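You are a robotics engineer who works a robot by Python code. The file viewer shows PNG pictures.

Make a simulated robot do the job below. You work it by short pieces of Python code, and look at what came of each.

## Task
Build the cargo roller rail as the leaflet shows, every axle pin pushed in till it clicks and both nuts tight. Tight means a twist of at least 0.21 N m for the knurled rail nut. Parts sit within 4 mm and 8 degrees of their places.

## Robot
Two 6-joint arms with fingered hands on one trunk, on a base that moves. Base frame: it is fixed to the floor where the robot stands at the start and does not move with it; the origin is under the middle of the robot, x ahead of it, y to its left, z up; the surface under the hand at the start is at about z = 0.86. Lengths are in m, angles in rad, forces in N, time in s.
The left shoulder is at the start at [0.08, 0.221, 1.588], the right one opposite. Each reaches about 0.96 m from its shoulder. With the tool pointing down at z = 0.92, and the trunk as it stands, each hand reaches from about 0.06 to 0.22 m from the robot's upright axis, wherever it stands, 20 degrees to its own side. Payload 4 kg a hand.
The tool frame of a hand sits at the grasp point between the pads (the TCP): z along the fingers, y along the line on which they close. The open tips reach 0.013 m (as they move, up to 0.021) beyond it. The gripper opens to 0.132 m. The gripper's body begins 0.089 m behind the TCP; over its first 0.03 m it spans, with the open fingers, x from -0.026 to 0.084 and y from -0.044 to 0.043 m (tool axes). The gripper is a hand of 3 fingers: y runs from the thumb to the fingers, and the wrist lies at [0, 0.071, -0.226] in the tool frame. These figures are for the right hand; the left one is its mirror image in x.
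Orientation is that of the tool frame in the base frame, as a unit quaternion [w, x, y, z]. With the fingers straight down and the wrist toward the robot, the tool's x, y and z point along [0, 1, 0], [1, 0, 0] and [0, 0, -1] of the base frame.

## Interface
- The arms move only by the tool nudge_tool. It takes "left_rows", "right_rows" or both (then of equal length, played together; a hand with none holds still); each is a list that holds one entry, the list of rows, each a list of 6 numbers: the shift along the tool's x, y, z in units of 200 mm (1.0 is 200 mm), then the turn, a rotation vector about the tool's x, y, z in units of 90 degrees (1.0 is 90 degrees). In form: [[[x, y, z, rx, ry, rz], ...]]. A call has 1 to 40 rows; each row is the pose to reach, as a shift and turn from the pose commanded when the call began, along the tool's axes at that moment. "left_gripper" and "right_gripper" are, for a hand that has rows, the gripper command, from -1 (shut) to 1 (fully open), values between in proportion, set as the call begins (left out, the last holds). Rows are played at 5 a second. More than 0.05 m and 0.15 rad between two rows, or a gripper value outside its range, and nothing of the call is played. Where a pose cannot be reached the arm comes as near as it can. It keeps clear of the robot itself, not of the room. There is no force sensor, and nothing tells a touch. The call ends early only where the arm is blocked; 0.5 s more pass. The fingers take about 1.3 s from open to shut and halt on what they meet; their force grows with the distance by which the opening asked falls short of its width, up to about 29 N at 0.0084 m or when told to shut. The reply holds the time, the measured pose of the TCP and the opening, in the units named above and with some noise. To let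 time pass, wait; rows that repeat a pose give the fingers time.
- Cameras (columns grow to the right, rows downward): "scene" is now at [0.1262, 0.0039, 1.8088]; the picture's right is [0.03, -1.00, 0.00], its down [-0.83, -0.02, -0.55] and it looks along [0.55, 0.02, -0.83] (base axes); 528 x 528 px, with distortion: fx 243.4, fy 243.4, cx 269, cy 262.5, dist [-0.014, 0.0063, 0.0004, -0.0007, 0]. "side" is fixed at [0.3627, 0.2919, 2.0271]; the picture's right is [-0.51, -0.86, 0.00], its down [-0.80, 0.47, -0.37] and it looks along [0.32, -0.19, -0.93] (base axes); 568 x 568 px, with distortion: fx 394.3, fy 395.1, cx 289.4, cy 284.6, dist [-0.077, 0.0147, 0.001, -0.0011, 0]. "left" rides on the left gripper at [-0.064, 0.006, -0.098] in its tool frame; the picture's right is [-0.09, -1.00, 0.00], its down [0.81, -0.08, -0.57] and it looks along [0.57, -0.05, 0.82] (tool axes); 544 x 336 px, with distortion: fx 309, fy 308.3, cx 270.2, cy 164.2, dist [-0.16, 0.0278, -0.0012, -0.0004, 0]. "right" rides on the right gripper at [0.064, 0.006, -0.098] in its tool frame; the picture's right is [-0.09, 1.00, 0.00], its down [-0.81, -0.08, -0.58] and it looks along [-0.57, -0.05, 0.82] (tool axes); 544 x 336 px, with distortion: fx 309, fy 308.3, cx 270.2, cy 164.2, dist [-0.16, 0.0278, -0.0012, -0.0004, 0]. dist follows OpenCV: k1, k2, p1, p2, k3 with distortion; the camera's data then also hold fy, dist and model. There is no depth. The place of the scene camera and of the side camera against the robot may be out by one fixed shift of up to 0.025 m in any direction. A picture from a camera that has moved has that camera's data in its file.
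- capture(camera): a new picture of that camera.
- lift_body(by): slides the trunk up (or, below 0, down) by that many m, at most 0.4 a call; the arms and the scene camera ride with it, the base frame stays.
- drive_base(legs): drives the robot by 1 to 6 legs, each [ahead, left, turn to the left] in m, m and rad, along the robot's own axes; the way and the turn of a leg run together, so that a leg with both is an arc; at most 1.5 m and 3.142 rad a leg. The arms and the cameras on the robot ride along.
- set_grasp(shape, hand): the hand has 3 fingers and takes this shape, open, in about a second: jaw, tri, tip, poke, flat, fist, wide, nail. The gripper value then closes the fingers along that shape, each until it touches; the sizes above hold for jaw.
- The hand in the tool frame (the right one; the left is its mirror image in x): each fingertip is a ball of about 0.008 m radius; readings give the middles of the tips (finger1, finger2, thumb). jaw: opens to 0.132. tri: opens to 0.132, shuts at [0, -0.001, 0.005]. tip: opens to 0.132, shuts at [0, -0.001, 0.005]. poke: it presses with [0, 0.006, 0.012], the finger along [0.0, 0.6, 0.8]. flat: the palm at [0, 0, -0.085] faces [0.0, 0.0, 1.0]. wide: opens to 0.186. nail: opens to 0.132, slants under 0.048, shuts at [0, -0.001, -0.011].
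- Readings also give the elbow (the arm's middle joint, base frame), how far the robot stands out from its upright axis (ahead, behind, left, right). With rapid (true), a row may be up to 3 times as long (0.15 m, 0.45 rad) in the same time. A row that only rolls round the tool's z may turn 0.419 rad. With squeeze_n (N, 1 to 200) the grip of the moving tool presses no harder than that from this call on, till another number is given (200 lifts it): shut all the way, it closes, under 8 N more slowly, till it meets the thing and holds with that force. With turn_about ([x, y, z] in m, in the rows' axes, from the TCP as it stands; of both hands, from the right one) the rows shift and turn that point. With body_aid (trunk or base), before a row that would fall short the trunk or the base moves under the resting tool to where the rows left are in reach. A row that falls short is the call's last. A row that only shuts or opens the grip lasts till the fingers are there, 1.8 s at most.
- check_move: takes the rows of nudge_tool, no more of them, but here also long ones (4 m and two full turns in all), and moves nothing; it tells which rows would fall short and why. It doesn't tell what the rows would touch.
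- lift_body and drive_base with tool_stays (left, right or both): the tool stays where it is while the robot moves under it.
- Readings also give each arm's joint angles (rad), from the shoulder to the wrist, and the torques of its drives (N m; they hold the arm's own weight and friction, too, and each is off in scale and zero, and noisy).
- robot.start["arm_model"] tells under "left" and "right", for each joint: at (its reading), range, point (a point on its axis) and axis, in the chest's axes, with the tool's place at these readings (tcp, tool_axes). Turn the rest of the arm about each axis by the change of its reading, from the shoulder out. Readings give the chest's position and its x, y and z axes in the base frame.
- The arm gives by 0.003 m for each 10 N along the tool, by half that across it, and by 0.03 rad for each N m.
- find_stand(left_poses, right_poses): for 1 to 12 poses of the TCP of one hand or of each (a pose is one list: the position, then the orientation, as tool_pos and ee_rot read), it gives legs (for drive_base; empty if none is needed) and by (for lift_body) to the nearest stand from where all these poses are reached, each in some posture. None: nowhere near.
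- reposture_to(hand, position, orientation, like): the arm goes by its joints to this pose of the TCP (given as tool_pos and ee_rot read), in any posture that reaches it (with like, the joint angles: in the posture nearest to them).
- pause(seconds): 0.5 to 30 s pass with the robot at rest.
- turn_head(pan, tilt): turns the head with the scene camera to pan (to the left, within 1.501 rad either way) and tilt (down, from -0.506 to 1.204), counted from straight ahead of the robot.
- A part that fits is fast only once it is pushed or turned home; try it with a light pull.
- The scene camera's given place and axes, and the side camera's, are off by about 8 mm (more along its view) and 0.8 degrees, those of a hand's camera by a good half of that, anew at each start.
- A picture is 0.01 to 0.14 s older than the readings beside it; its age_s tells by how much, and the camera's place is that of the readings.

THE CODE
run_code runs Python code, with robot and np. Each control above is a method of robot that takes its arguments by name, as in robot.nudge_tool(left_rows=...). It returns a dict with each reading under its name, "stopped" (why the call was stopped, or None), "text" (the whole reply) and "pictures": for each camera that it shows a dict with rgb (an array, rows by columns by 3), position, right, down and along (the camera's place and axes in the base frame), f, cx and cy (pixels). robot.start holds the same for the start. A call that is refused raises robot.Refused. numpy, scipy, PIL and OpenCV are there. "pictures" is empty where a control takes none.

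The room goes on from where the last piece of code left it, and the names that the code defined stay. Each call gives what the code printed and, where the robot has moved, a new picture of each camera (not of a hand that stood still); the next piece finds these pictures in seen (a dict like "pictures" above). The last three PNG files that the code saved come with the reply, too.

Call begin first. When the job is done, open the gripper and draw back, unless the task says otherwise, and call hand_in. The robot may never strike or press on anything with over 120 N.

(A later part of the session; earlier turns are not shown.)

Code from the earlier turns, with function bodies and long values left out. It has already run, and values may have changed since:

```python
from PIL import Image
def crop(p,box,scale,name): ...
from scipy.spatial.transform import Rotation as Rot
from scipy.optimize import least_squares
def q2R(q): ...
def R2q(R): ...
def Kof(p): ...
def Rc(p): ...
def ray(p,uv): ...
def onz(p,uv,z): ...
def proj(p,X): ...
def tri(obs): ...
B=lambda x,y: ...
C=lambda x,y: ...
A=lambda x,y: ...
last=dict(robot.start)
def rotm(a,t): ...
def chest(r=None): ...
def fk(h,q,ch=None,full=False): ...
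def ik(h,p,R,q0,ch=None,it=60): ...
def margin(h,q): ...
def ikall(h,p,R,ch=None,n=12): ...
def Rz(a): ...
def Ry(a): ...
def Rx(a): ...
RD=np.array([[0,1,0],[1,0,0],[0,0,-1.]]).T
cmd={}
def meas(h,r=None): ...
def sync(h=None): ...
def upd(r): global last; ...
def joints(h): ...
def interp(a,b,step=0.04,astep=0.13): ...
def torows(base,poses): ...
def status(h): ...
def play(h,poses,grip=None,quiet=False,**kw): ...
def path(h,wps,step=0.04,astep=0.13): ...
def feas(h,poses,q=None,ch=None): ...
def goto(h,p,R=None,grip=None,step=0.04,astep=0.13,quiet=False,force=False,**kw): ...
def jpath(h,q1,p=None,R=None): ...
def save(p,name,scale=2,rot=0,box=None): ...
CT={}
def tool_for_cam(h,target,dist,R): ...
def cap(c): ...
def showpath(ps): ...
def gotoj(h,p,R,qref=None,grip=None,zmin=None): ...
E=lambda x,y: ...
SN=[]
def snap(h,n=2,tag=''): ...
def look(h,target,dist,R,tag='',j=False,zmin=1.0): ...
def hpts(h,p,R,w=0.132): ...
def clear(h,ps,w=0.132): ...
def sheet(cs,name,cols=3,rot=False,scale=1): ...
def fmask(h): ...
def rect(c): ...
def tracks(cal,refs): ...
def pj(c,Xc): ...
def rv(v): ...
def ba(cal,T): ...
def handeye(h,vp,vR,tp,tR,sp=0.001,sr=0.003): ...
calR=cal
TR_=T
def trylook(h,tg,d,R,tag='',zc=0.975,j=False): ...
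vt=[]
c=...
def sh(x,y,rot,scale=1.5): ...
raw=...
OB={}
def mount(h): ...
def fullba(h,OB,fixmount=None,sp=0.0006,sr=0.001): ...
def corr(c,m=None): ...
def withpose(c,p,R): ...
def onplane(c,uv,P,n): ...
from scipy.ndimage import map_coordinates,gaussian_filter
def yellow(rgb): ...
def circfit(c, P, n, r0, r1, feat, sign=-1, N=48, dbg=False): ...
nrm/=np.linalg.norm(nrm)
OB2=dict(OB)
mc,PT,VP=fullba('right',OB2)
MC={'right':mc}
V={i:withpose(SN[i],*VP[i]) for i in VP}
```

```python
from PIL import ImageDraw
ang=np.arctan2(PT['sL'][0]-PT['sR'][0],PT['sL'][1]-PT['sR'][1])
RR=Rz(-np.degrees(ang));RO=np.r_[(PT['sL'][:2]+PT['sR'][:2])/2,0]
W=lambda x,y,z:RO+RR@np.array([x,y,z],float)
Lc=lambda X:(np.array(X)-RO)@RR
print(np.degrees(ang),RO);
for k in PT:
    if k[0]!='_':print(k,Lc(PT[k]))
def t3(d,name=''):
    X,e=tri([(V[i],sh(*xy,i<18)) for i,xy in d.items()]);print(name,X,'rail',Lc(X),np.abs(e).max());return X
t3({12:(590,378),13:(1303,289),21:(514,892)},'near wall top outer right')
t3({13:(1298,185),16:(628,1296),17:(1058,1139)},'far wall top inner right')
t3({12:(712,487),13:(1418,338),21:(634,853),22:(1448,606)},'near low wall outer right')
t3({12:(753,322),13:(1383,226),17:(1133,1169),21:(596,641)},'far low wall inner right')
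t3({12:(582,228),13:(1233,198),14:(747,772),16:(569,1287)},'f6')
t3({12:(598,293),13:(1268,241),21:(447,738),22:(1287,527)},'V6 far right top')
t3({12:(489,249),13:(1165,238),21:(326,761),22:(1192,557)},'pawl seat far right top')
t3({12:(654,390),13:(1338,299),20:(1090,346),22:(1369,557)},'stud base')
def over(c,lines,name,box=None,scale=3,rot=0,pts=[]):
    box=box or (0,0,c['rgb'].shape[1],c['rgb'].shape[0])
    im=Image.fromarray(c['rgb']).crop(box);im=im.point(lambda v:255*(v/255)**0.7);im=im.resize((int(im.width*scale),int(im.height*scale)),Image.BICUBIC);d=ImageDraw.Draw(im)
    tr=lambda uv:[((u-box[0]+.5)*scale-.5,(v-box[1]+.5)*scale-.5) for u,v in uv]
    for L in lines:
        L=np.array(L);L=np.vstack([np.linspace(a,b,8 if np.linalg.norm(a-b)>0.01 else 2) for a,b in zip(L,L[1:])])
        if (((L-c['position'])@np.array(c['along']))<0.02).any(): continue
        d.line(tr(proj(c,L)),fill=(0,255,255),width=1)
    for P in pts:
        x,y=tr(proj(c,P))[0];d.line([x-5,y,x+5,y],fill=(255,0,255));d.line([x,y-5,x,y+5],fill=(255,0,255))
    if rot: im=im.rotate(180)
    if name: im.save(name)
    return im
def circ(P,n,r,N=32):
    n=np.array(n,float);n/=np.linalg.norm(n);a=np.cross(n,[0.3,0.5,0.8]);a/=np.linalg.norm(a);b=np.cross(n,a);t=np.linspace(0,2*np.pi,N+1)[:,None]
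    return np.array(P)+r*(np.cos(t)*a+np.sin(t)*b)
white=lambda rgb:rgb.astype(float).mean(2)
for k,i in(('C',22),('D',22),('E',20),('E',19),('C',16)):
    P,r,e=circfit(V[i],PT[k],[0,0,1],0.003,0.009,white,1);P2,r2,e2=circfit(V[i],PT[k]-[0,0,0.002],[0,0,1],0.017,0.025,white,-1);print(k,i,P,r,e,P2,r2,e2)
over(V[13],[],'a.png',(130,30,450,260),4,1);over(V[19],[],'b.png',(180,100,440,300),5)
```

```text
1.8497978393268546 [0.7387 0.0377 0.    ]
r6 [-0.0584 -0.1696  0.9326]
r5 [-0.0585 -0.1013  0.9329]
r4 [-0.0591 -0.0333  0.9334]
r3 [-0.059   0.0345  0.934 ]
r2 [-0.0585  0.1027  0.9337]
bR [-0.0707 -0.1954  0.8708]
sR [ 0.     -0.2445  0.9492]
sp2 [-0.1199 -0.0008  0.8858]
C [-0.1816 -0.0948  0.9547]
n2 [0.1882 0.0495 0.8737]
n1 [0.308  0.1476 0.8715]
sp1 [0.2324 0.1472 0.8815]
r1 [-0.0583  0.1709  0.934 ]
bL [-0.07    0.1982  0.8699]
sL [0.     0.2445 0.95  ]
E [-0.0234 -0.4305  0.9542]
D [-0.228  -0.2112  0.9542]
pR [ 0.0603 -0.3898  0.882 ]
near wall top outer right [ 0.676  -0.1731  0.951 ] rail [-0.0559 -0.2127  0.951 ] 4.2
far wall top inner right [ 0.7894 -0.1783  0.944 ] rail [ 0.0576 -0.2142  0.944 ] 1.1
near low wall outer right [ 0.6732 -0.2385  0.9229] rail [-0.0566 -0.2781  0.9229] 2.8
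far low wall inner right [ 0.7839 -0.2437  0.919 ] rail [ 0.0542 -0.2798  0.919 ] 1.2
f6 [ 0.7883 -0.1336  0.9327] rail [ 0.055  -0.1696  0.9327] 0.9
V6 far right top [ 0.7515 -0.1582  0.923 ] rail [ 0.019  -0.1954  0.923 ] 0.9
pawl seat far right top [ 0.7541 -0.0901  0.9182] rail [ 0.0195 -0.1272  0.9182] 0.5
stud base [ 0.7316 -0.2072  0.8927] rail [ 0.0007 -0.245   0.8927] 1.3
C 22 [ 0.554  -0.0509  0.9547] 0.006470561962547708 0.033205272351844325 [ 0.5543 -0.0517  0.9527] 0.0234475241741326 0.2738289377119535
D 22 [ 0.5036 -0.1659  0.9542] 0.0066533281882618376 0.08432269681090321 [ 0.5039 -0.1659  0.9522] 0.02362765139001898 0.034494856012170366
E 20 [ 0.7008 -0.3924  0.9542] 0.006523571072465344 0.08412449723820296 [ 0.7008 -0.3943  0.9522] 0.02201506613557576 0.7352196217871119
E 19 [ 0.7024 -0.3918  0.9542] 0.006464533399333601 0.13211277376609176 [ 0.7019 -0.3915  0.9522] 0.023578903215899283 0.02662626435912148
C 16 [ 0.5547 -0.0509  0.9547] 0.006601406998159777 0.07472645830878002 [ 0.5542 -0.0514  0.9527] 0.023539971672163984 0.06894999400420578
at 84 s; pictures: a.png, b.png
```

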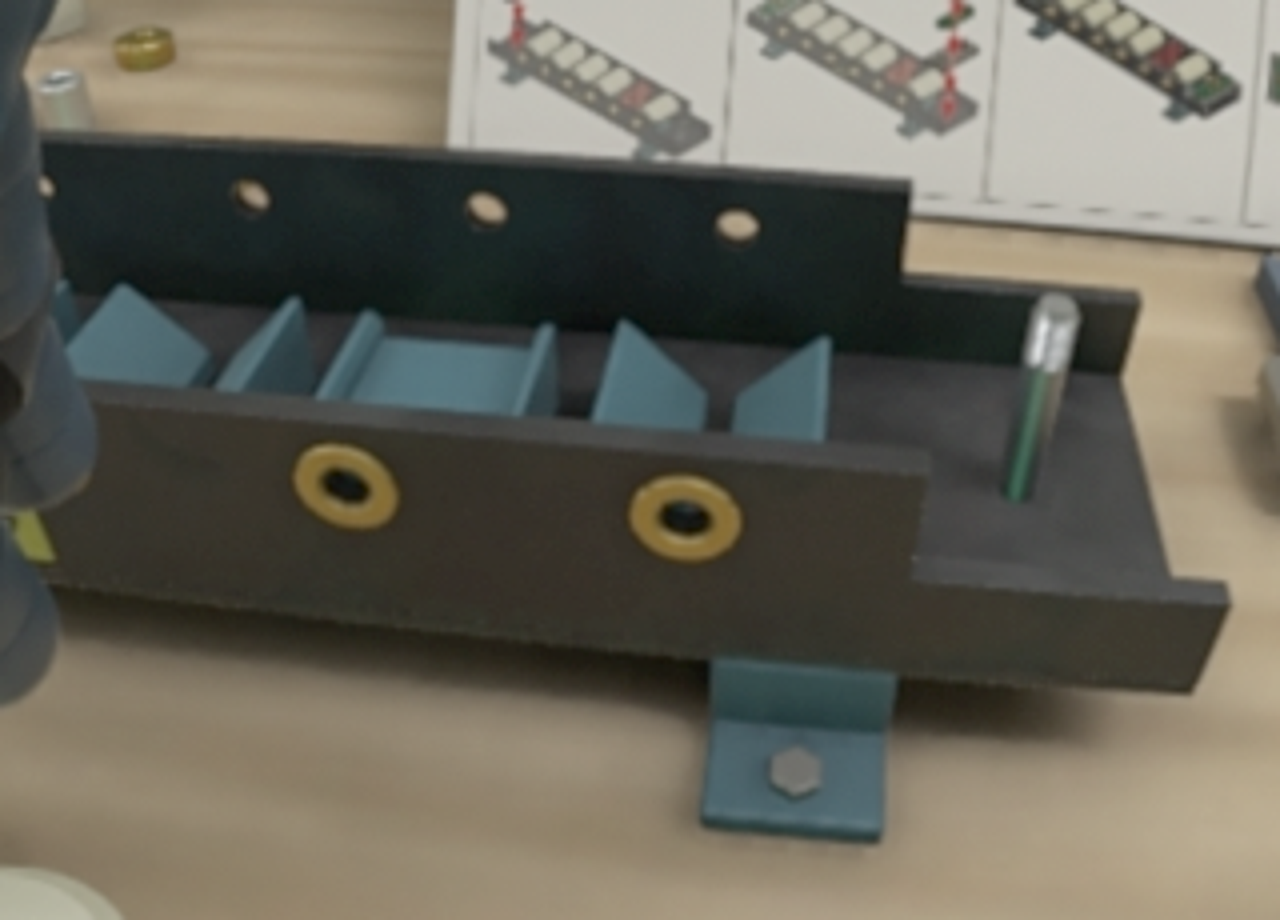

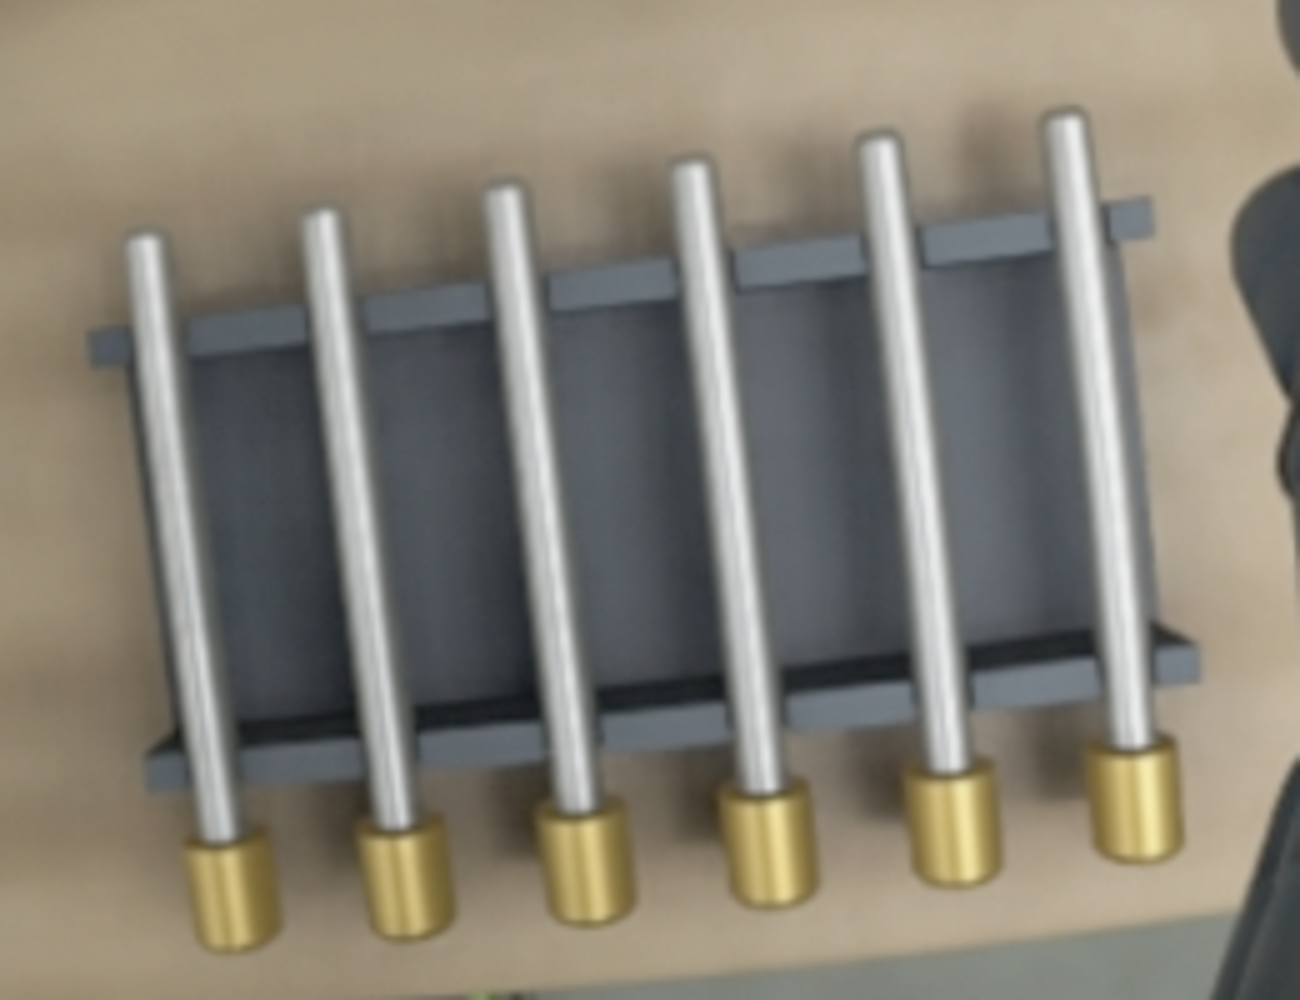

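```python
def est_from(c):
    h=c['h'];R=Rc(c)@CT[h][1].T
    return np.array(c['position'])-R@CT[h][0],R
def est(h):
    c=cap(h);c['h']=h;return est_from(c)
def sph(c,P,r):
    d=P-c['position'];L=np.linalg.norm(d);return circ(P-d*(r/L)**2,d,r*np.sqrt(1-(r/L)**2))
c=SN[22];p,R=est_from(c);cc=corr(c)
over(cc,[sph(cc,p+R@t,0.008) for t in c['tips']],'a.png',(40,60,540,260),3)
RT=lambda az,tilt,roll:Rz(az)@Ry(-tilt)@Rz(roll)@RD
def best(h,p,R,ch=None):
    s=[q for q in ikall(h,np.array(p),R,ch,n=5) if q[5]<0]
    return s[0] if s else None
for bx in (0.0,0.12):
  ch=(np.array([bx,0,1.487]),np.eye(3))
  for k in 'CDE':
    for az in (0,25,50):
        p=np.r_[PT[k][:2],0.912];q=best('right',p,RT(az,62,-90),ch)
        if q is not None: print(bx,k,az,np.round(q,2),'elbow',fk('right',q,ch,True)[2][2])
  for y in (0.17,0.034,-0.17):
    print(bx,'slot',y,best('right',W(0,y,0.933),RT(-1.85,28,90),ch))
```

```text
0.0 C 0 [-0.34 -0.19  0.    1.6   1.05 -0.45  0.73] elbow [ 0.0432 -0.2335  1.1118]
0.0 C 25 [-0.07 -0.11  0.    1.52  1.24 -1.1   0.33] elbow [ 0.0727 -0.222   1.1103]
0.0 C 50 [ 0.07  0.1   0.    1.28  1.18 -1.62  0.11] elbow [ 0.1518 -0.2269  1.1182]
0.0 D 0 [ 0.07 -0.37  0.    1.73  1.25 -0.81  0.4 ] elbow [-0.0221 -0.2152  1.1231]
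0.0 D 25 [ 0.32 -0.2   0.    1.6   1.21 -1.46  0.19] elbow [ 0.0395 -0.2094  1.1122]
0.0 D 50 [ 0.38  0.04  0.    1.36  1.1  -1.91 -0.01] elbow [ 0.1235 -0.2408  1.1139]
0.0 E 0 [ 0.52  0.38  0.    0.9   1.28 -1.2   0.15] elbow [ 0.2264 -0.3069  1.1526]
0.0 slot 0.17 None
0.0 slot 0.034 None
0.0 slot -0.17 [-0.2873  0.5876  0.      0.9013 -0.8285 -1.3774 -0.9509]
0.12 C 0 [-0.56 -0.47  0.    1.8   0.94 -0.23  0.9 ] elbow [ 0.0811 -0.2942  1.1352]
0.12 C 25 [-0.11 -0.42  0.    1.77  1.27 -1.05  0.28] elbow [ 0.0795 -0.2342  1.1286]
0.12 C 50 [ 0.1  -0.22  0.    1.62  1.18 -1.66  0.11] elbow [ 0.151  -0.2173  1.1129]
0.12 D 0 [ 0.14 -0.66  0.    1.89  1.37 -0.84  0.2 ] elbow [-0.0023 -0.194   1.1673]
0.12 D 25 [ 0.53 -0.48  0.    1.81  1.17 -1.63  0.05] elbow [ 0.0753 -0.1503  1.1371]
0.12 E 0 [ 0.67  0.06  0.    1.34  1.22 -1.38  0.21] elbow [ 0.2427 -0.2584  1.1151]
0.12 E 25 [ 0.73  0.33  0.    0.97  1.11 -1.79 -0.06] elbow [ 0.3126 -0.3265  1.1447]
0.12 slot 0.17 None
0.12 slot 0.034 [-0.6956  0.5721  0.      0.9283 -0.808  -1.6842 -0.6817]
0.12 slot -0.17 [-0.3608  0.2213  0.      1.463  -0.8203 -1.5641 -1.0446]
at 84 s; pictures: a.png
```

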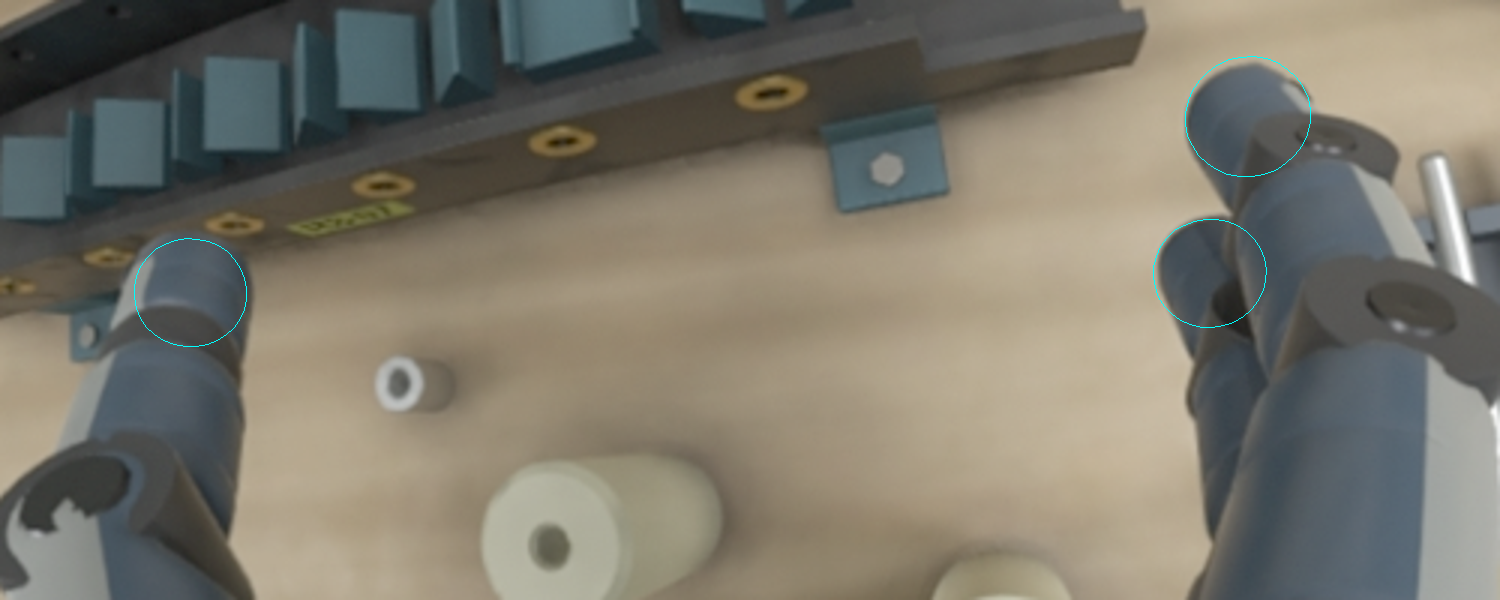

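```python
gv_=lambda w:2*w/0.132-1
def resync(h): cmd[h]=est(h)
def chk(h,ps):
    t=robot.check_move(**{h+'_rows':[torows(cmd[h],ps[:40])]})['text'];return t.split('\n')[0]
def go(h,p,R=None,grip=None,step=0.04,astep=0.13,zc=None,**kw):
    ps=path(h,[(p,R)],step,astep);me,mm,q=feas(h,ps)
    if me>0.002: raise Exception('not feasible %.4f %s'%(me,q))
    if zc is not None:
        c=clear(h,ps)
        if c[0]<zc or c[1]<0.02: raise Exception('clearance %s'%(c,))
    t=chk(h,ps)
    if 'every row is in reach' not in t: raise Exception(t)
    if not play(h,ps,grip,quiet=True,**kw): raise Exception('stopped')
def goj(h,p,R,zc=0.98,grip=None,**kw):
    p=np.array(p,float);s=[q for q in ikall(h,p,R) if q[5]<0]
    if not s: raise Exception('no ik')
    ps=jpath(h,min(s,key=lambda q:np.abs(q-joints(h)).sum()),p,R);c=clear(h,ps)
    if c[0]<zc or c[1]<0.04: raise Exception('clearance %s'%(c,))
    t=chk(h,ps)
    if 'every row is in reach' not in t: raise Exception(t)
    if not play(h,ps,grip,quiet=True,**kw): raise Exception('stopped')
def err(h,p=None,R=None):
    e=est(h);p=cmd[h][0] if p is None else p;R=cmd[h][1] if R is None else R
    print(h,'at',e[0],'err mm',np.round((e[0]-p)*1000,1),'deg',np.round(np.degrees(Rot.from_matrix(e[1]@R.T).as_rotvec()),2),'w',last[h+'_grip_width'],'q',np.round(joints(h),2));return e
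def grip(h,w,n=3,**kw):
    play(h,[cmd[h]]*n,gv_(w),quiet=True,**kw);return last[h+'_grip_width']
ROL={'C':np.array([0.5542,-0.0512]),'D':np.array([0.5039,-0.1659]),'E':np.array([0.7012,-0.392])}
resync('right')
Rg=RT(5,62,-90);pg=np.r_[ROL['D'],0.908]-Rg@[0,0,0.005]
go('right',[0.55,-0.12,1.12],RT(10,50,-100),zc=1.0)
go('right',pg-Rg[:,2]*0.05+[0,0,0.10],Rg,grip=gv_(0.085),zc=0.98);err('right')
c=corr(snap('right'))
def rollerwire(P,ax,L=0.093,r=0.0235):
    ax=np.array(ax,float);return [circ(P+ax*L/2,ax,r),circ(P-ax*L/2,ax,r),circ(P+ax*L/2,ax,0.0065)]
over(c,rollerwire(np.r_[ROL['D'],0.9075],[0,0,1])+rollerwire(np.r_[ROL['C'],0.9075],[0,0,1]),'a.png',None,2.5)
```

```text
Traceback (most recent call last):
  File "code23", line 32, in <module>
    go('right',pg-Rg[:,2]*0.05+[0,0,0.10],Rg,grip=gv_(0.085),zc=0.98);err('right')
    ~~^^^^^^^^^^^^^^^^^^^^^^^^^^^^^^^^^^^^^^^^^^^^^^^^^^^^^^^^^^^^^^^
  File "code23", line 13, in go
    if 'every row is in reach' not in t: raise Exception(t)
                                         ^^^^^^^^^^^^^^^^^^
Exception: right hand would fall short: row 3, 4 (row 3: the arm would meet the robot's body; short by 0.019 m and 0.035 rad; the last pose is in reach with the trunk moved by -0.65 m; with body_aid the robot looks for a place from which the rows are in reach)
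at 87 s; pictures: scene, right, side
```

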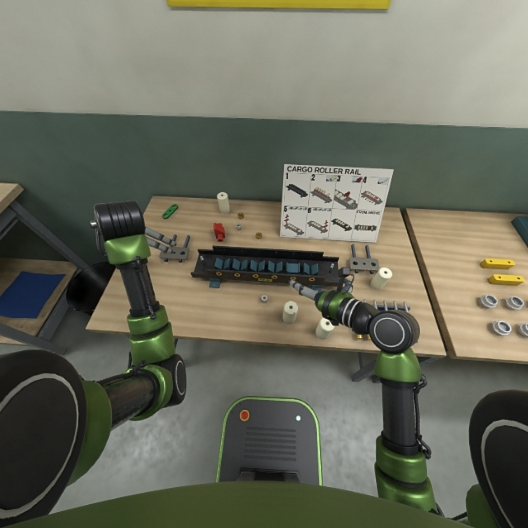

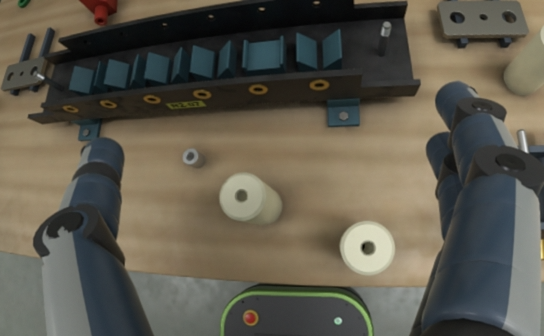

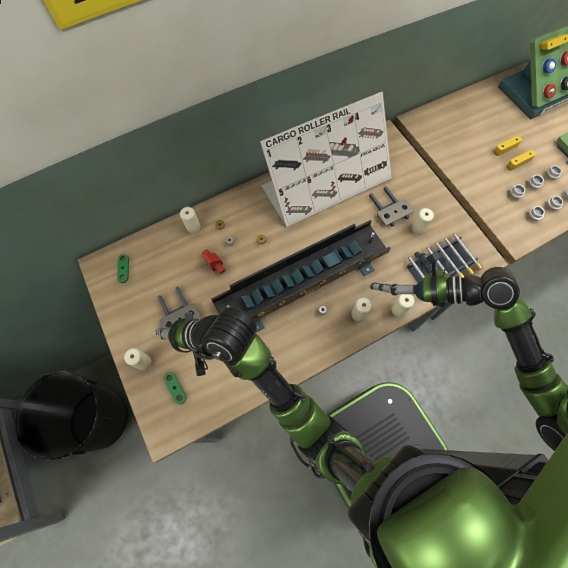

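```python
def drive(x=None,y=None,th=0.0):
    b=last['robot x, y, heading'];d=np.array([(b[0] if x is None else x)-b[0],(b[1] if y is None else y)-b[1],0])@Rz(np.degrees(b[2]))
    r=upd(robot.drive_base(legs=[[float(d[0]),float(d[1]),0.0]]));print('drive',r['stopped'],r['robot x, y, heading'],r['chest position'])
    upd(robot.pause(seconds=0.5));resync('right');resync('left')
def lift(by):
    r=upd(robot.lift_body(by=by));print('lift',r['stopped'],r['chest position']);upd(robot.pause(seconds=0.5));resync('right');resync('left')
drive(0.01)
Rg=RT(5,62,-90);pg=np.r_[ROL['D'],0.908]-Rg@[0,0,0.005]
go('right',pg-Rg[:,2]*0.05+[0,0,0.10],Rg,grip=gv_(0.085),zc=0.97);err('right')
c=corr(snap('right'))
def rollerwire(P,ax,L=0.093,r=0.0235):
    ax=np.array(ax,float);return [circ(P+ax*L/2,ax,r),circ(P-ax*L/2,ax,r),circ(P+ax*L/2,ax,0.0065)]
HY=[0.170,0.102,0.034,-0.034,-0.102,-0.170];HZ=0.9333
EX=RR[:,0];EY=RR[:,1]
def railwire():
    L=[circ(W(-0.0585,y,HZ),EX,0.0107) for y in HY]
    for x in(-0.058,-0.052,0.052,0.058):
        L.append([W(x,y,z) for y,z in[(-0.279,0.893),(-0.279,0.921),(-0.213,0.921),(-0.213,0.948),(0.213,0.948),(0.213,0.921),(0.279,0.921),(0.279,0.893)]])
    L+=[circ(W(0,y,0.9495),[0,0,1],0.004) for y in(-0.2445,0.2445)]
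    return L
over(c,railwire()+rollerwire(np.r_[ROL['D'],0.9075],[0,0,1])+rollerwire(np.r_[ROL['C'],0.9075],[0,0,1]),'a.png',None,3)
```

```text
drive None [0.0133, 0.0012, -0.006] [0.0161, 0.0007, 1.4869]
right at [ 0.4545 -0.1702  1.0353] err mm [-1.  -0.   1.4] deg [0.   0.16 0.01] w 0.0832 q [ 0.21 -0.57  0.    2.22  1.12 -1.13  0.61]
at 90 s; pictures: scene, right, left, side, a.png
```

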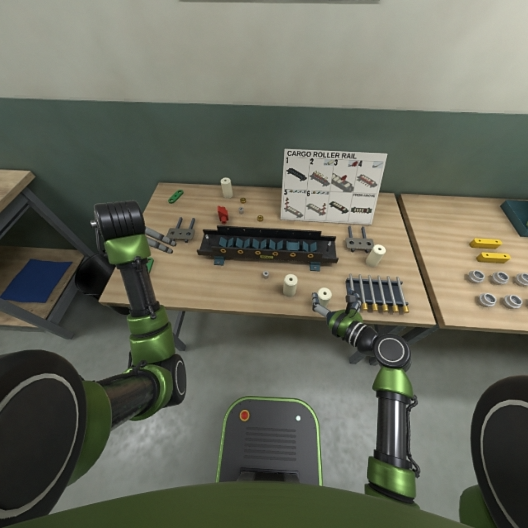

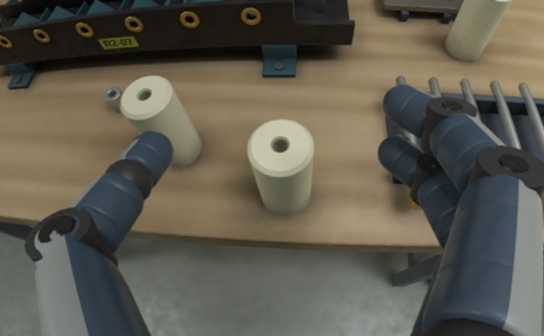

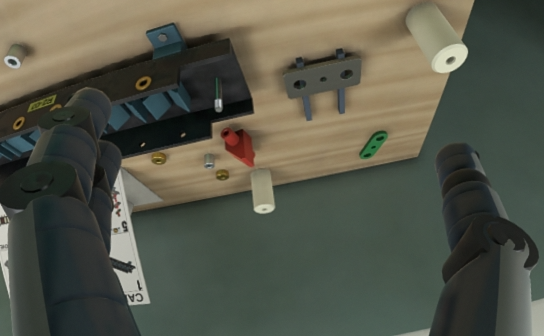

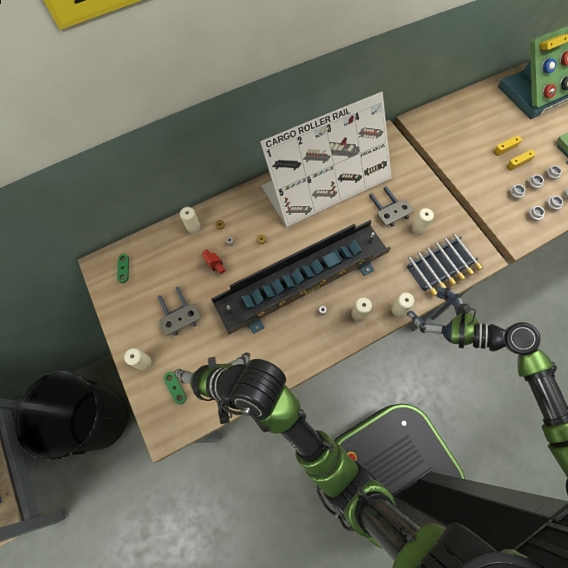

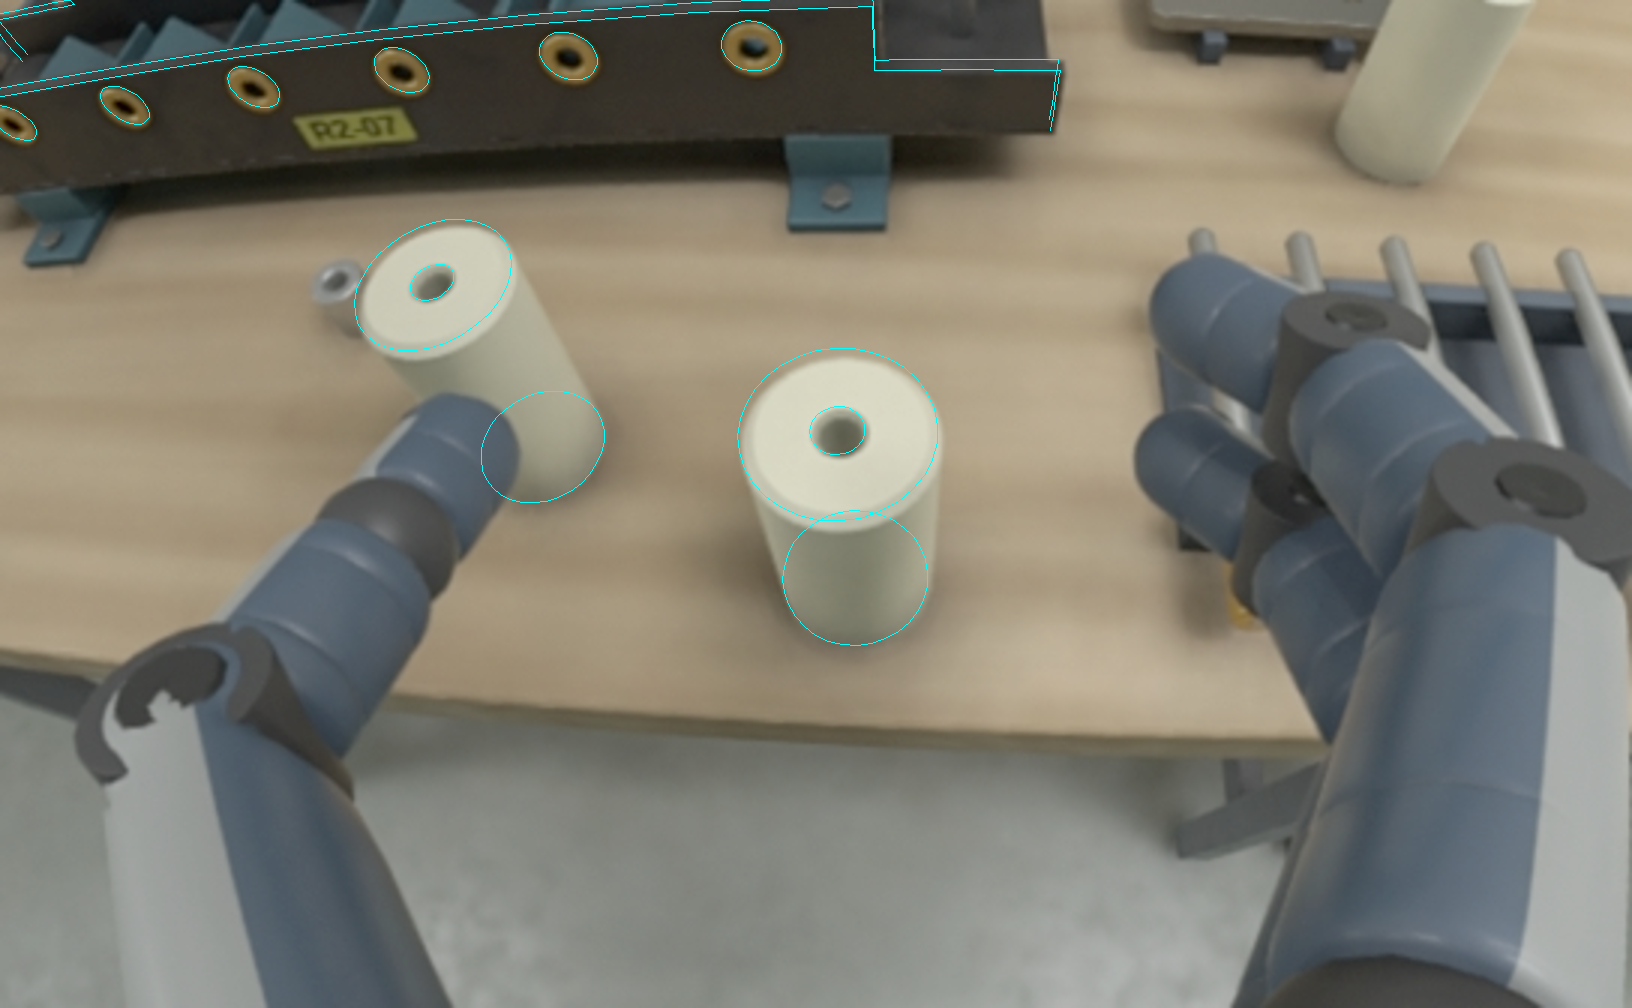

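```python
resync('right')
go('right',pg-Rg[:,2]*0.04+[0,0,0.01],Rg);err('right');resync('right')
go('right',pg,Rg,step=0.015);err('right')
c0=corr(snap('right'))
grip('right',0.054,2);print(last['right_fingertips'])
print(grip('right',0.0,4,squeeze_n=15),last['right_fingertips']);err('right')
c=corr(snap('right'))
over(c,rollerwire(np.r_[ROL['D'],0.9075],[0,0,1]),'a.png',None,2.5)
```

```text
right at [ 0.466  -0.1714  0.9374] err mm [ 1.6 -2.1 -1.8] deg [-0.03 -0.28  0.03] w 0.0855 q [ 0.2  -0.5   0.    1.89  1.25 -1.03  0.33]
right at [ 0.4995 -0.1646  0.9096] err mm [-0.   1.7 -0.7] deg [ 0.03  0.33 -0.12] w 0.0855 q [ 0.14 -0.4   0.    1.75  1.26 -0.96  0.32]
[[0.0114, 0.0355, 0.0063], [-0.0115, 0.0347, 0.0053], [-0.0001, -0.0378, 0.0041]]
0.0419 [[0.012, 0.0291, 0.0049], [-0.0116, 0.0288, 0.0044], [0.0001, -0.0291, 0.0033]]
right at [ 0.4994 -0.1645  0.9096] err mm [-0.1  1.8 -0.7] deg [ 0.01  0.4  -0.09] w 0.0419 q [ 0.14 -0.4   0.    1.75  1.26 -0.96  0.33]
at 96 s; pictures: scene, right, side, a.png
```

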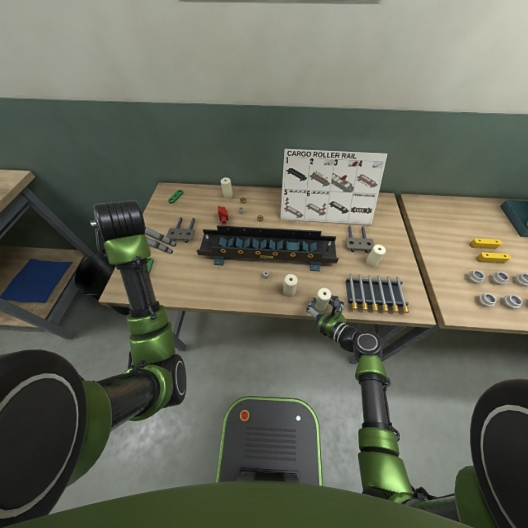

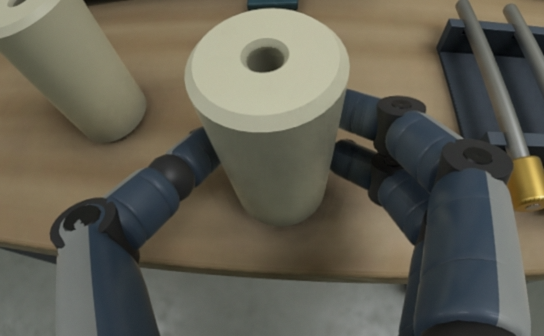

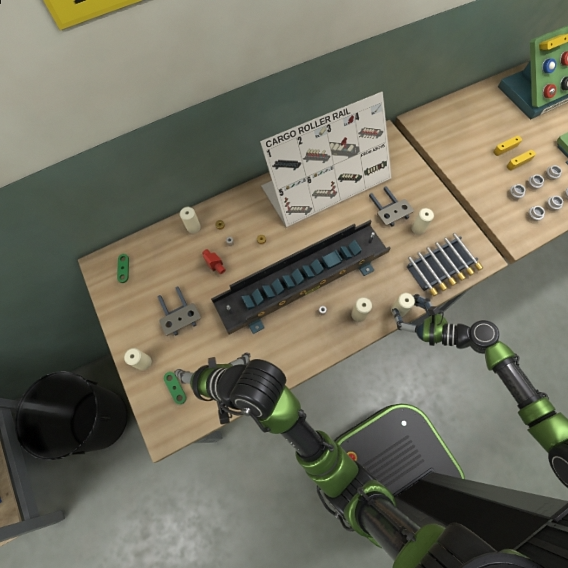

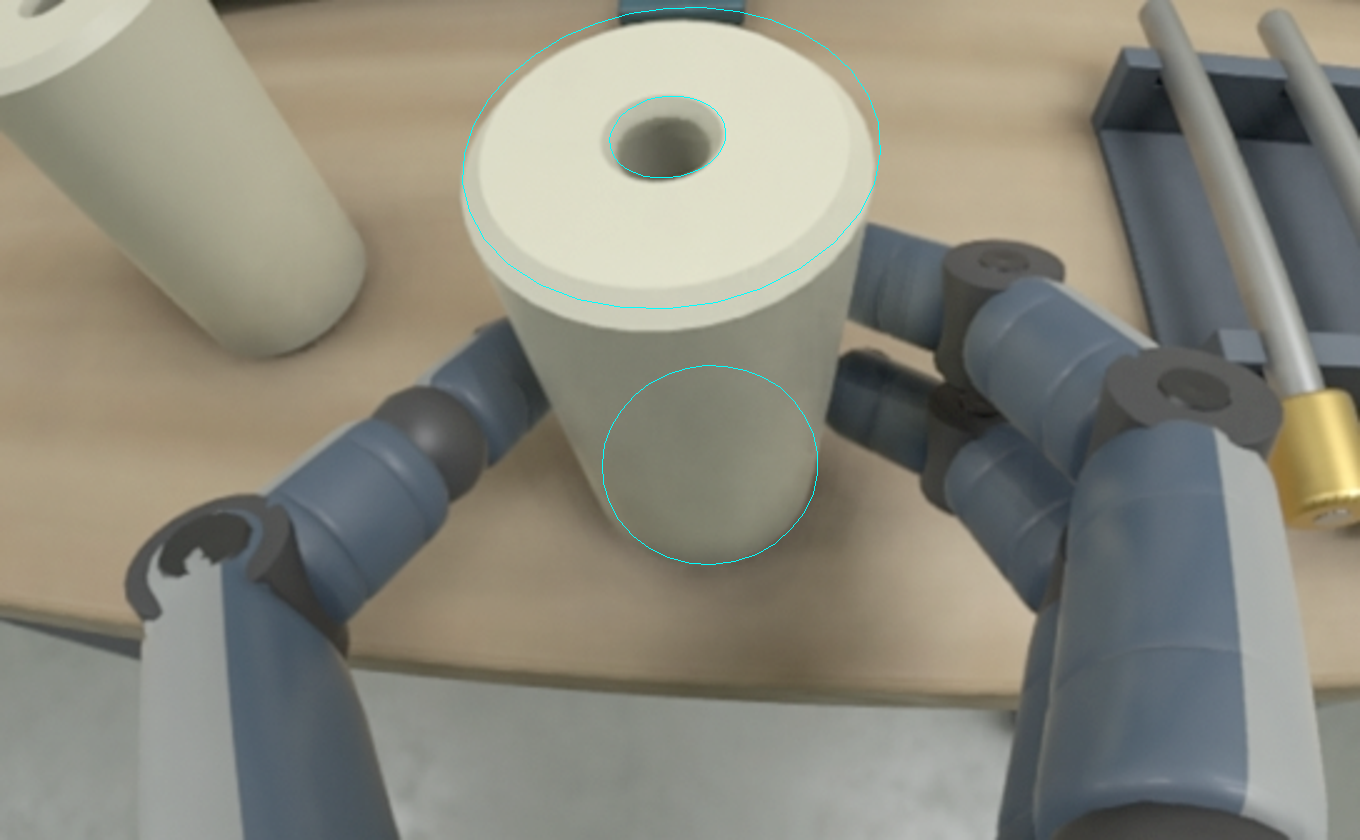

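```python
def toolcam(c):
    h=c['h'];m=MC[h];R=CT[h][1]
    return withpose(c,CT[h][0]+R@m[:3],R@rv(m[3:6]))
tc=toolcam(SN[-1])
for nm,uv,x in [('f1 distal joint',(400,104),0.021),('f1 mid joint',(477,155),0.023),('f2 distal',(385,163),-0.003),('th distal',(172,177),0),('th mid',(82,217),0.011),('th outer',(150,166),0),('f1 outer',(425,108),0.021)]:
    print(nm,onplane(tc,uv,[x,0,0],np.array([1.,0,0])))
print(c['rgb'].shape)
```

```text
f1 distal joint [ 0.021   0.0427 -0.0146]
f1 mid joint [ 0.023   0.0494 -0.0485]
f2 distal [-0.003   0.0407 -0.0133]
th distal [ 0.     -0.0377 -0.0152]
th mid [ 0.011  -0.0535 -0.0463]
th outer [ 0.     -0.0493 -0.0066]
f1 outer [ 0.021   0.0495 -0.0187]
(336, 544, 3)
at 96 s; pictures: none, as the robot has not moved
```

```python
e=est('right');held=(e[1].T@(np.r_[ROL['D'],0.9075]-e[0])+[0,-0.0006,0],e[1].T@[0,0,1.])
print(held)
go('right',cmd['right'][0]+[0,0,0.03],step=0.01);go('right',[0.56,-0.2,1.10],RT(5,55,-90))
def place_pose(y,dz,held,beta=28):
    R=RT(-np.degrees(ang),beta,90);a=R@held[1];tgt=-EX if a@EX<0 else EX
    v=np.cross(a,tgt);R=rv(v)@R
    return W(0,y,HZ+dz)-R@held[0],R
pp,Rp=place_pose(HY[5],0.003,held);print(pp,Rp)
goj('right',pp+[-0.03,0,0.12],Rp,zc=1.0);err('right');print(last['right_grip_width'])
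def showheld(h,name='a.png',extra=[]):
    c=snap(h);p,R=est_from(c);c=corr(c)
    over(c,railwire()+rollerwire(p+R@held[0],R@held[1])+extra,name,None,2.5);return c
showheld('right')
```

```text
(array([0.0002, 0.0012, 0.0049]), array([ 0.8797, -0.0008, -0.4756]))
[ 0.7311 -0.1334  0.9407] [[-0.8792  0.033   0.4753]
 [ 0.0291  0.9995 -0.0157]
 [-0.4756  0.     -0.8797]]
Traceback (most recent call last):
  File "code27", line 10, in <module>
    goj('right',pp+[-0.03,0,0.12],Rp,zc=1.0);err('right');print(last['right_grip_width'])
    ~~~^^^^^^^^^^^^^^^^^^^^^^^^^^^^^^^^^^^^^
  File "code23", line 19, in goj
    if c[0]<zc or c[1]<0.04: raise Exception('clearance %s'%(c,))
                             ^^^^^^^^^^^^^^^^^^^^^^^^^^^^^^^^^^^^
Exception: clearance (np.float64(0.986), np.float64(0.267))
at 99 s; pictures: scene, right, side
```

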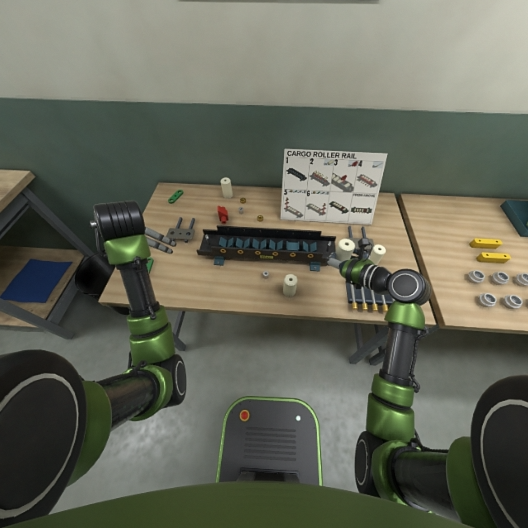

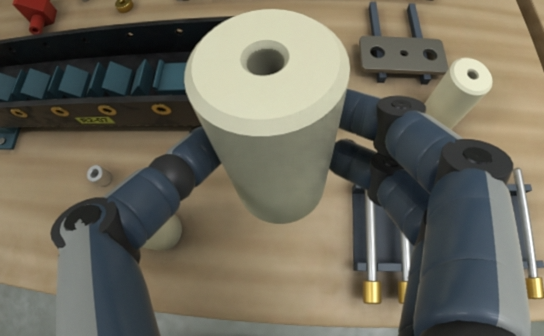

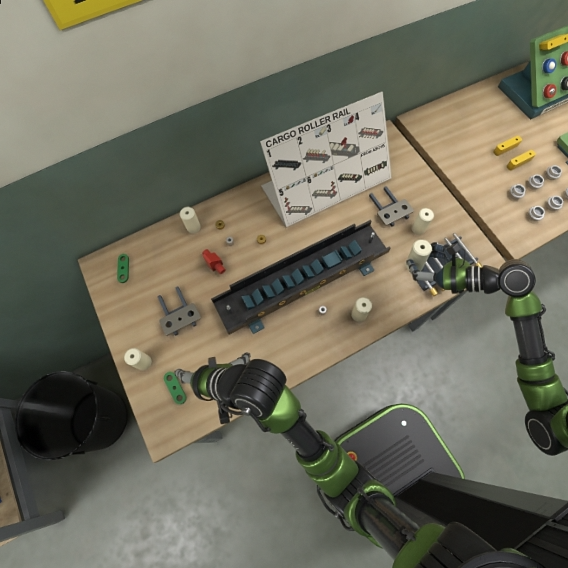

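```python
def edgefit(cs,model,x0,sig,rng=(6,3,2),feat=None,thr=2.0,verbose=True):
    # model(x,c)-> list of 3D polylines ; cs list of cameras with rgb
    x=np.array(x0,float);x0=x.copy();sig=np.array(sig,float)
    Fs=[gaussian_filter((feat(c['rgb'])[...,None] if feat else c['rgb'].astype(float)),(0.6,0.6,0)) for c in cs]
    for r in rng:
        data=[]
        for c,F in zip(cs,Fs):
            Ls=[proj(c,L) for L in model(x,c)];uv=np.vstack(Ls);t=np.vstack([np.gradient(L,axis=0) for L in Ls]);t/=np.linalg.norm(t,axis=1)[:,None]+1e-12;n=t[:,::-1]*[1,-1]
            s=np.arange(-r-0.5,r+0.51,0.25);Q=uv[:,None]+s[None,:,None]*n[:,None]
            v=np.stack([map_coordinates(F[...,k],[Q[...,1],Q[...,0]],order=3,mode='nearest') for k in range(F.shape[2])],-1)
            g=np.linalg.norm(np.gradient(v,axis=1),axis=2)*4/np.sqrt(F.shape[2]);k=g.argmax(1);gm=g.max(1)
            ok=(k>0)&(k<len(s)-1)&(gm>thr)&(uv[:,0]>3)&(uv[:,0]<540)&(uv[:,1]>3)&(uv[:,1]<332)
            data.append((uv+s[k][:,None]*n,n,ok))
        def res(z):
            xx=x0+z*sig;out=[z*0.5]
            for c,(q,n,ok) in zip(cs,data):
                uv=proj(c,np.vstack(model(xx,c)));out.append(((uv-q)*n).sum(1)[ok])
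            return np.concatenate(out)
        o=least_squares(res,(x-x0)/sig,loss='cauchy',f_scale=0.5 if r<4 else 1.0);x=x0+o.x*sig
    if verbose: print('fit n',len(o.fun),'med px %.2f'%np.median(np.abs(o.fun)),'inl %.2f'%(np.abs(o.fun)<0.7).mean())
    return x
def basis(a):
    a=a/np.linalg.norm(a);u=np.cross(a,[0.21,0.93,0.3]);u/=np.linalg.norm(u);return a,u,np.cross(a,u)
def cylparts(c,P0_,P1_,r,n=20):
    # side silhouettes, and the frame (toward camera, sideways)
    a=(P1_-P0_)/np.linalg.norm(P1_-P0_);d=c['position']-P0_;d=d-a*(d@a);L=np.linalg.norm(d);u=d/L;v=np.cross(a,u);th=np.arccos(min(r/L,1))
    s=np.linspace(0,1,n)[:,None]
    return [P0_+(P1_-P0_)*s+r*(np.cos(th)*u+sg*np.sin(th)*v) for sg in(1,-1)],u,v
def arc(P,u,v,r,a0,a1,n=16):
    t=np.radians(np.linspace(a0,a1,n))[:,None];return P+r*(np.cos(t)*u+np.sin(t)*v)
RLEN=0.094;RRAD=0.0235;RCH=0.003;RBC=0.007
def rollermodel(P,a,c,L=None,r=None,ch=None,bc=None):
    L=L or RLEN;r=r or RRAD;ch=ch or RCH;bc=bc or RBC
    top=P+a*L/2;S_,u,v=cylparts(c,top-a*0.005,P-a*(L/2-0.005),r)
    return S_+[arc(top,u,v,r-ch,0,350,36),arc(top-a*ch,u,v,r,-75,75),arc(top,u,v,bc,0,345,20),arc(P-a*(L/2-ch),u,v,r,-60,60)]
def fitheld(c,held,full=False):
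    tc=toolcam(c);a,u,v=basis(held[1])
    def un(x):
        b=a+x[3]*u+x[4]*v;return held[0]+x[:3],b/np.linalg.norm(b)
    m=lambda x,c:rollermodel(*un(x),c,*( x[5:] if full else []))
    x=edgefit([tc],m,[0]*5+([RLEN,RRAD,RCH,RBC] if full else []),[.003]*3+[.05]*2+([.002,0.00002,.001,.001] if full else []))
    if full: print(x[5:])
    return un(x),tc,m(x,tc)
go('right',[0.6,-0.2,1.16],RT(5,50,-90))
goj('right',pp+[-0.05,0,0.17],Rp,zc=1.02);err('right');print(last['right_grip_width'])
c=snap('right');h2,tc,Ls=fitheld(c,held,True);print(held,h2)
over(tc,Ls,'a.png',(150,0,400,250),4)
```

```text
right at [ 0.6802 -0.133   1.1101] err mm [-0.9  0.4 -0.6] deg [ 0.01 -0.12 -0.15] w 0.0418 q [-0.33  0.44  0.    1.67 -0.86 -1.82 -1.38]
0.0418
fit n 128 med px 0.21 inl 0.94
[0.094  0.0235 0.0031 0.0067]
(array([0.0002, 0.0012, 0.0049]), array([ 0.8797, -0.0008, -0.4756])) (array([0.0006, 0.0004, 0.0044]), array([ 0.8538,  0.0059, -0.5206]))
at 107 s; pictures: scene, right, side, a.png
```

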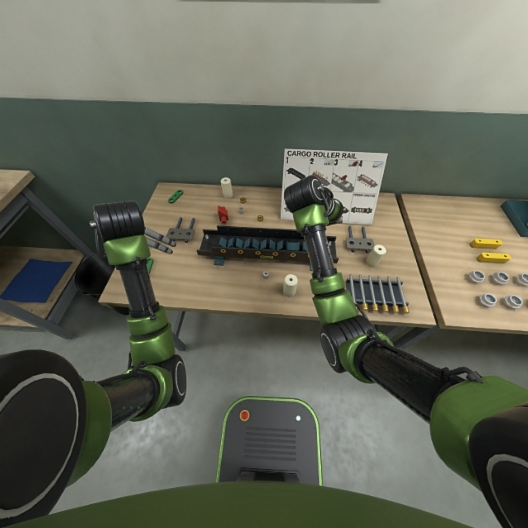

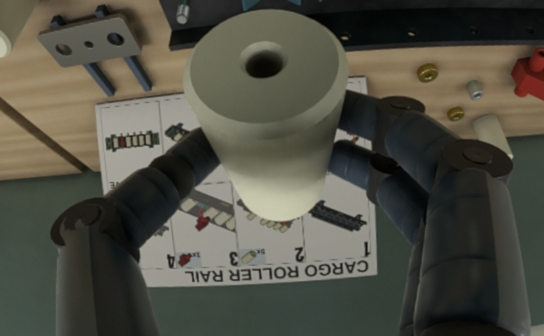

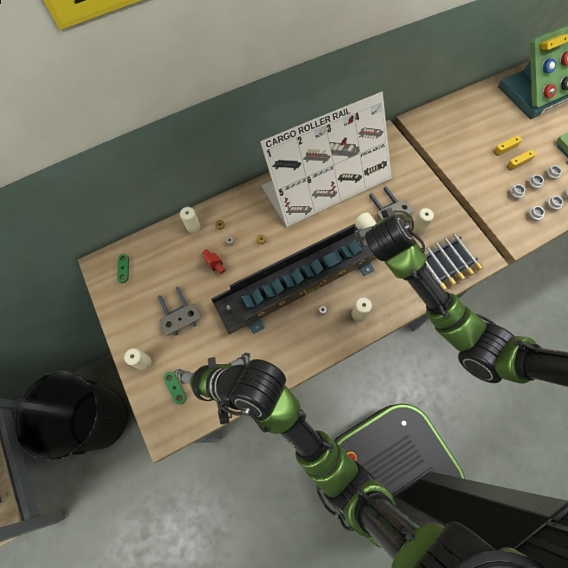

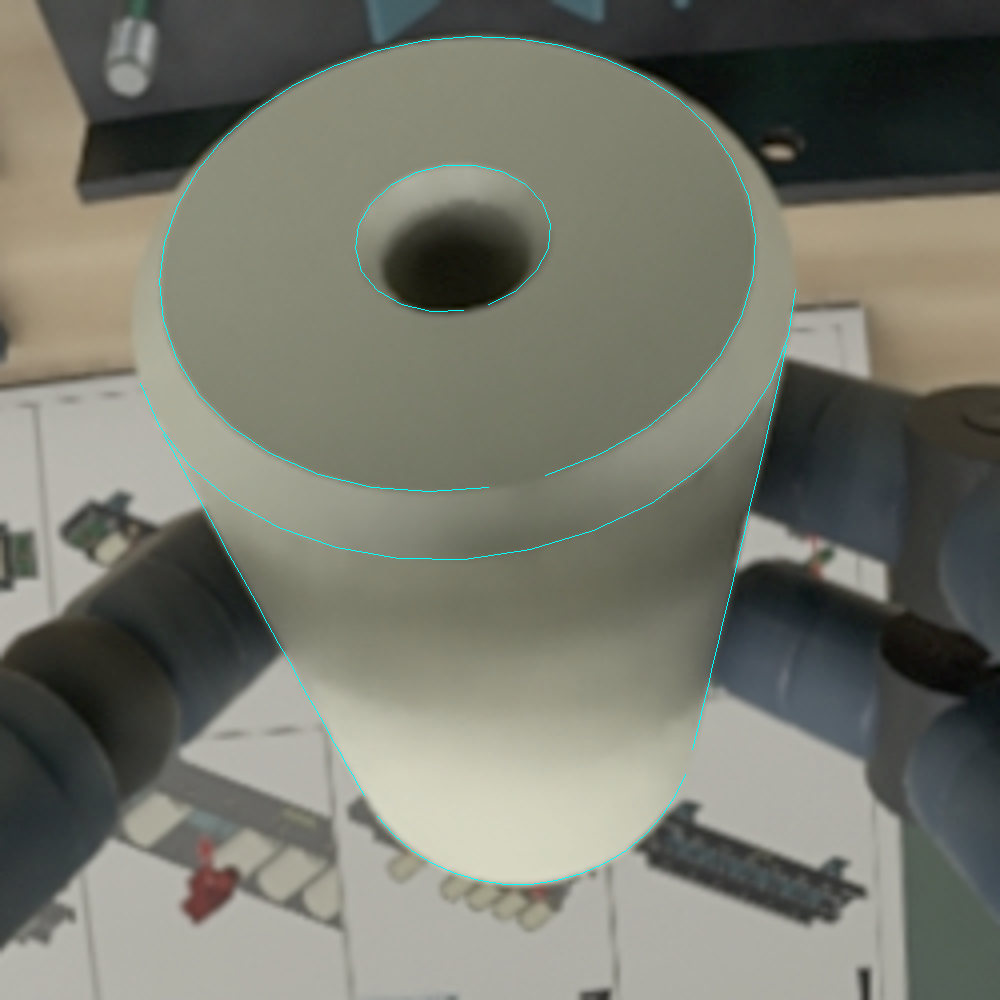

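```python
RBC=0.0067
def settle(h,p,R,tol=0.0008,n=3,**kw):
    for i in range(n):
        e=est(h)
        if np.linalg.norm(e[0]-p)<tol and np.linalg.norm(Rot.from_matrix(e[1]@R.T).as_rotvec())<0.005: break
        dR=R@e[1].T;go(h,cmd[h][0]+0.8*(p-e[0]),rv(0.8*Rot.from_matrix(dR).as_rotvec())@cmd[h][1],**kw)
    return err(h,p,R)
def rel(h,d,step=0.01,**kw): go(h,cmd[h][0]+np.array(d,float),step=step,**kw)
def heldnow(h,held):
    c=snap(h);h2,tc,Ls=fitheld(c,held);p,R=est_from(c)
    print('held',h2,'rail pos',Lc(p+R@h2[0]),'axis',RR.T@R@h2[1]);return h2
held=h2;resync('right')
pp,Rp=place_pose(HY[5],0.003,held)
go('right',pp+[0,0,0.045],Rp,step=0.03);held=heldnow('right',held)
pp,Rp=place_pose(HY[5],0.003,held);settle('right',pp+[0,0,0.045],Rp)
rel('right',[0,0,-0.03]);held=heldnow('right',held)
showheld('right')
```

```text
fit n 117 med px 0.24 inl 0.97
held (array([0.0005, 0.0003, 0.0045]), array([ 0.8523,  0.0063, -0.523 ])) rail pos [ 0.0008 -0.1687  0.9811] axis [-0.9999 -0.0028  0.0108]
right at [ 0.7315 -0.1321  0.986 ] err mm [0.1 0.4 0.6] deg [-0.12 -0.22 -0.27] w 0.0418 q [-0.31  0.46  0.    1.25 -0.84 -1.49 -1.06]
fit n 110 med px 0.23 inl 0.95
held (array([0.0006, 0.0003, 0.0045]), array([ 0.8523,  0.0061, -0.523 ])) rail pos [-0.0019 -0.1696  0.9513] axis [-1.      0.0032 -0.002 ]
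Traceback (most recent call last):
  File "code29", line 18, in <module>
    showheld('right')
    ^^^^^^^^
NameError: name 'showheld' is not defined
at 111 s; pictures: scene, right, side
```

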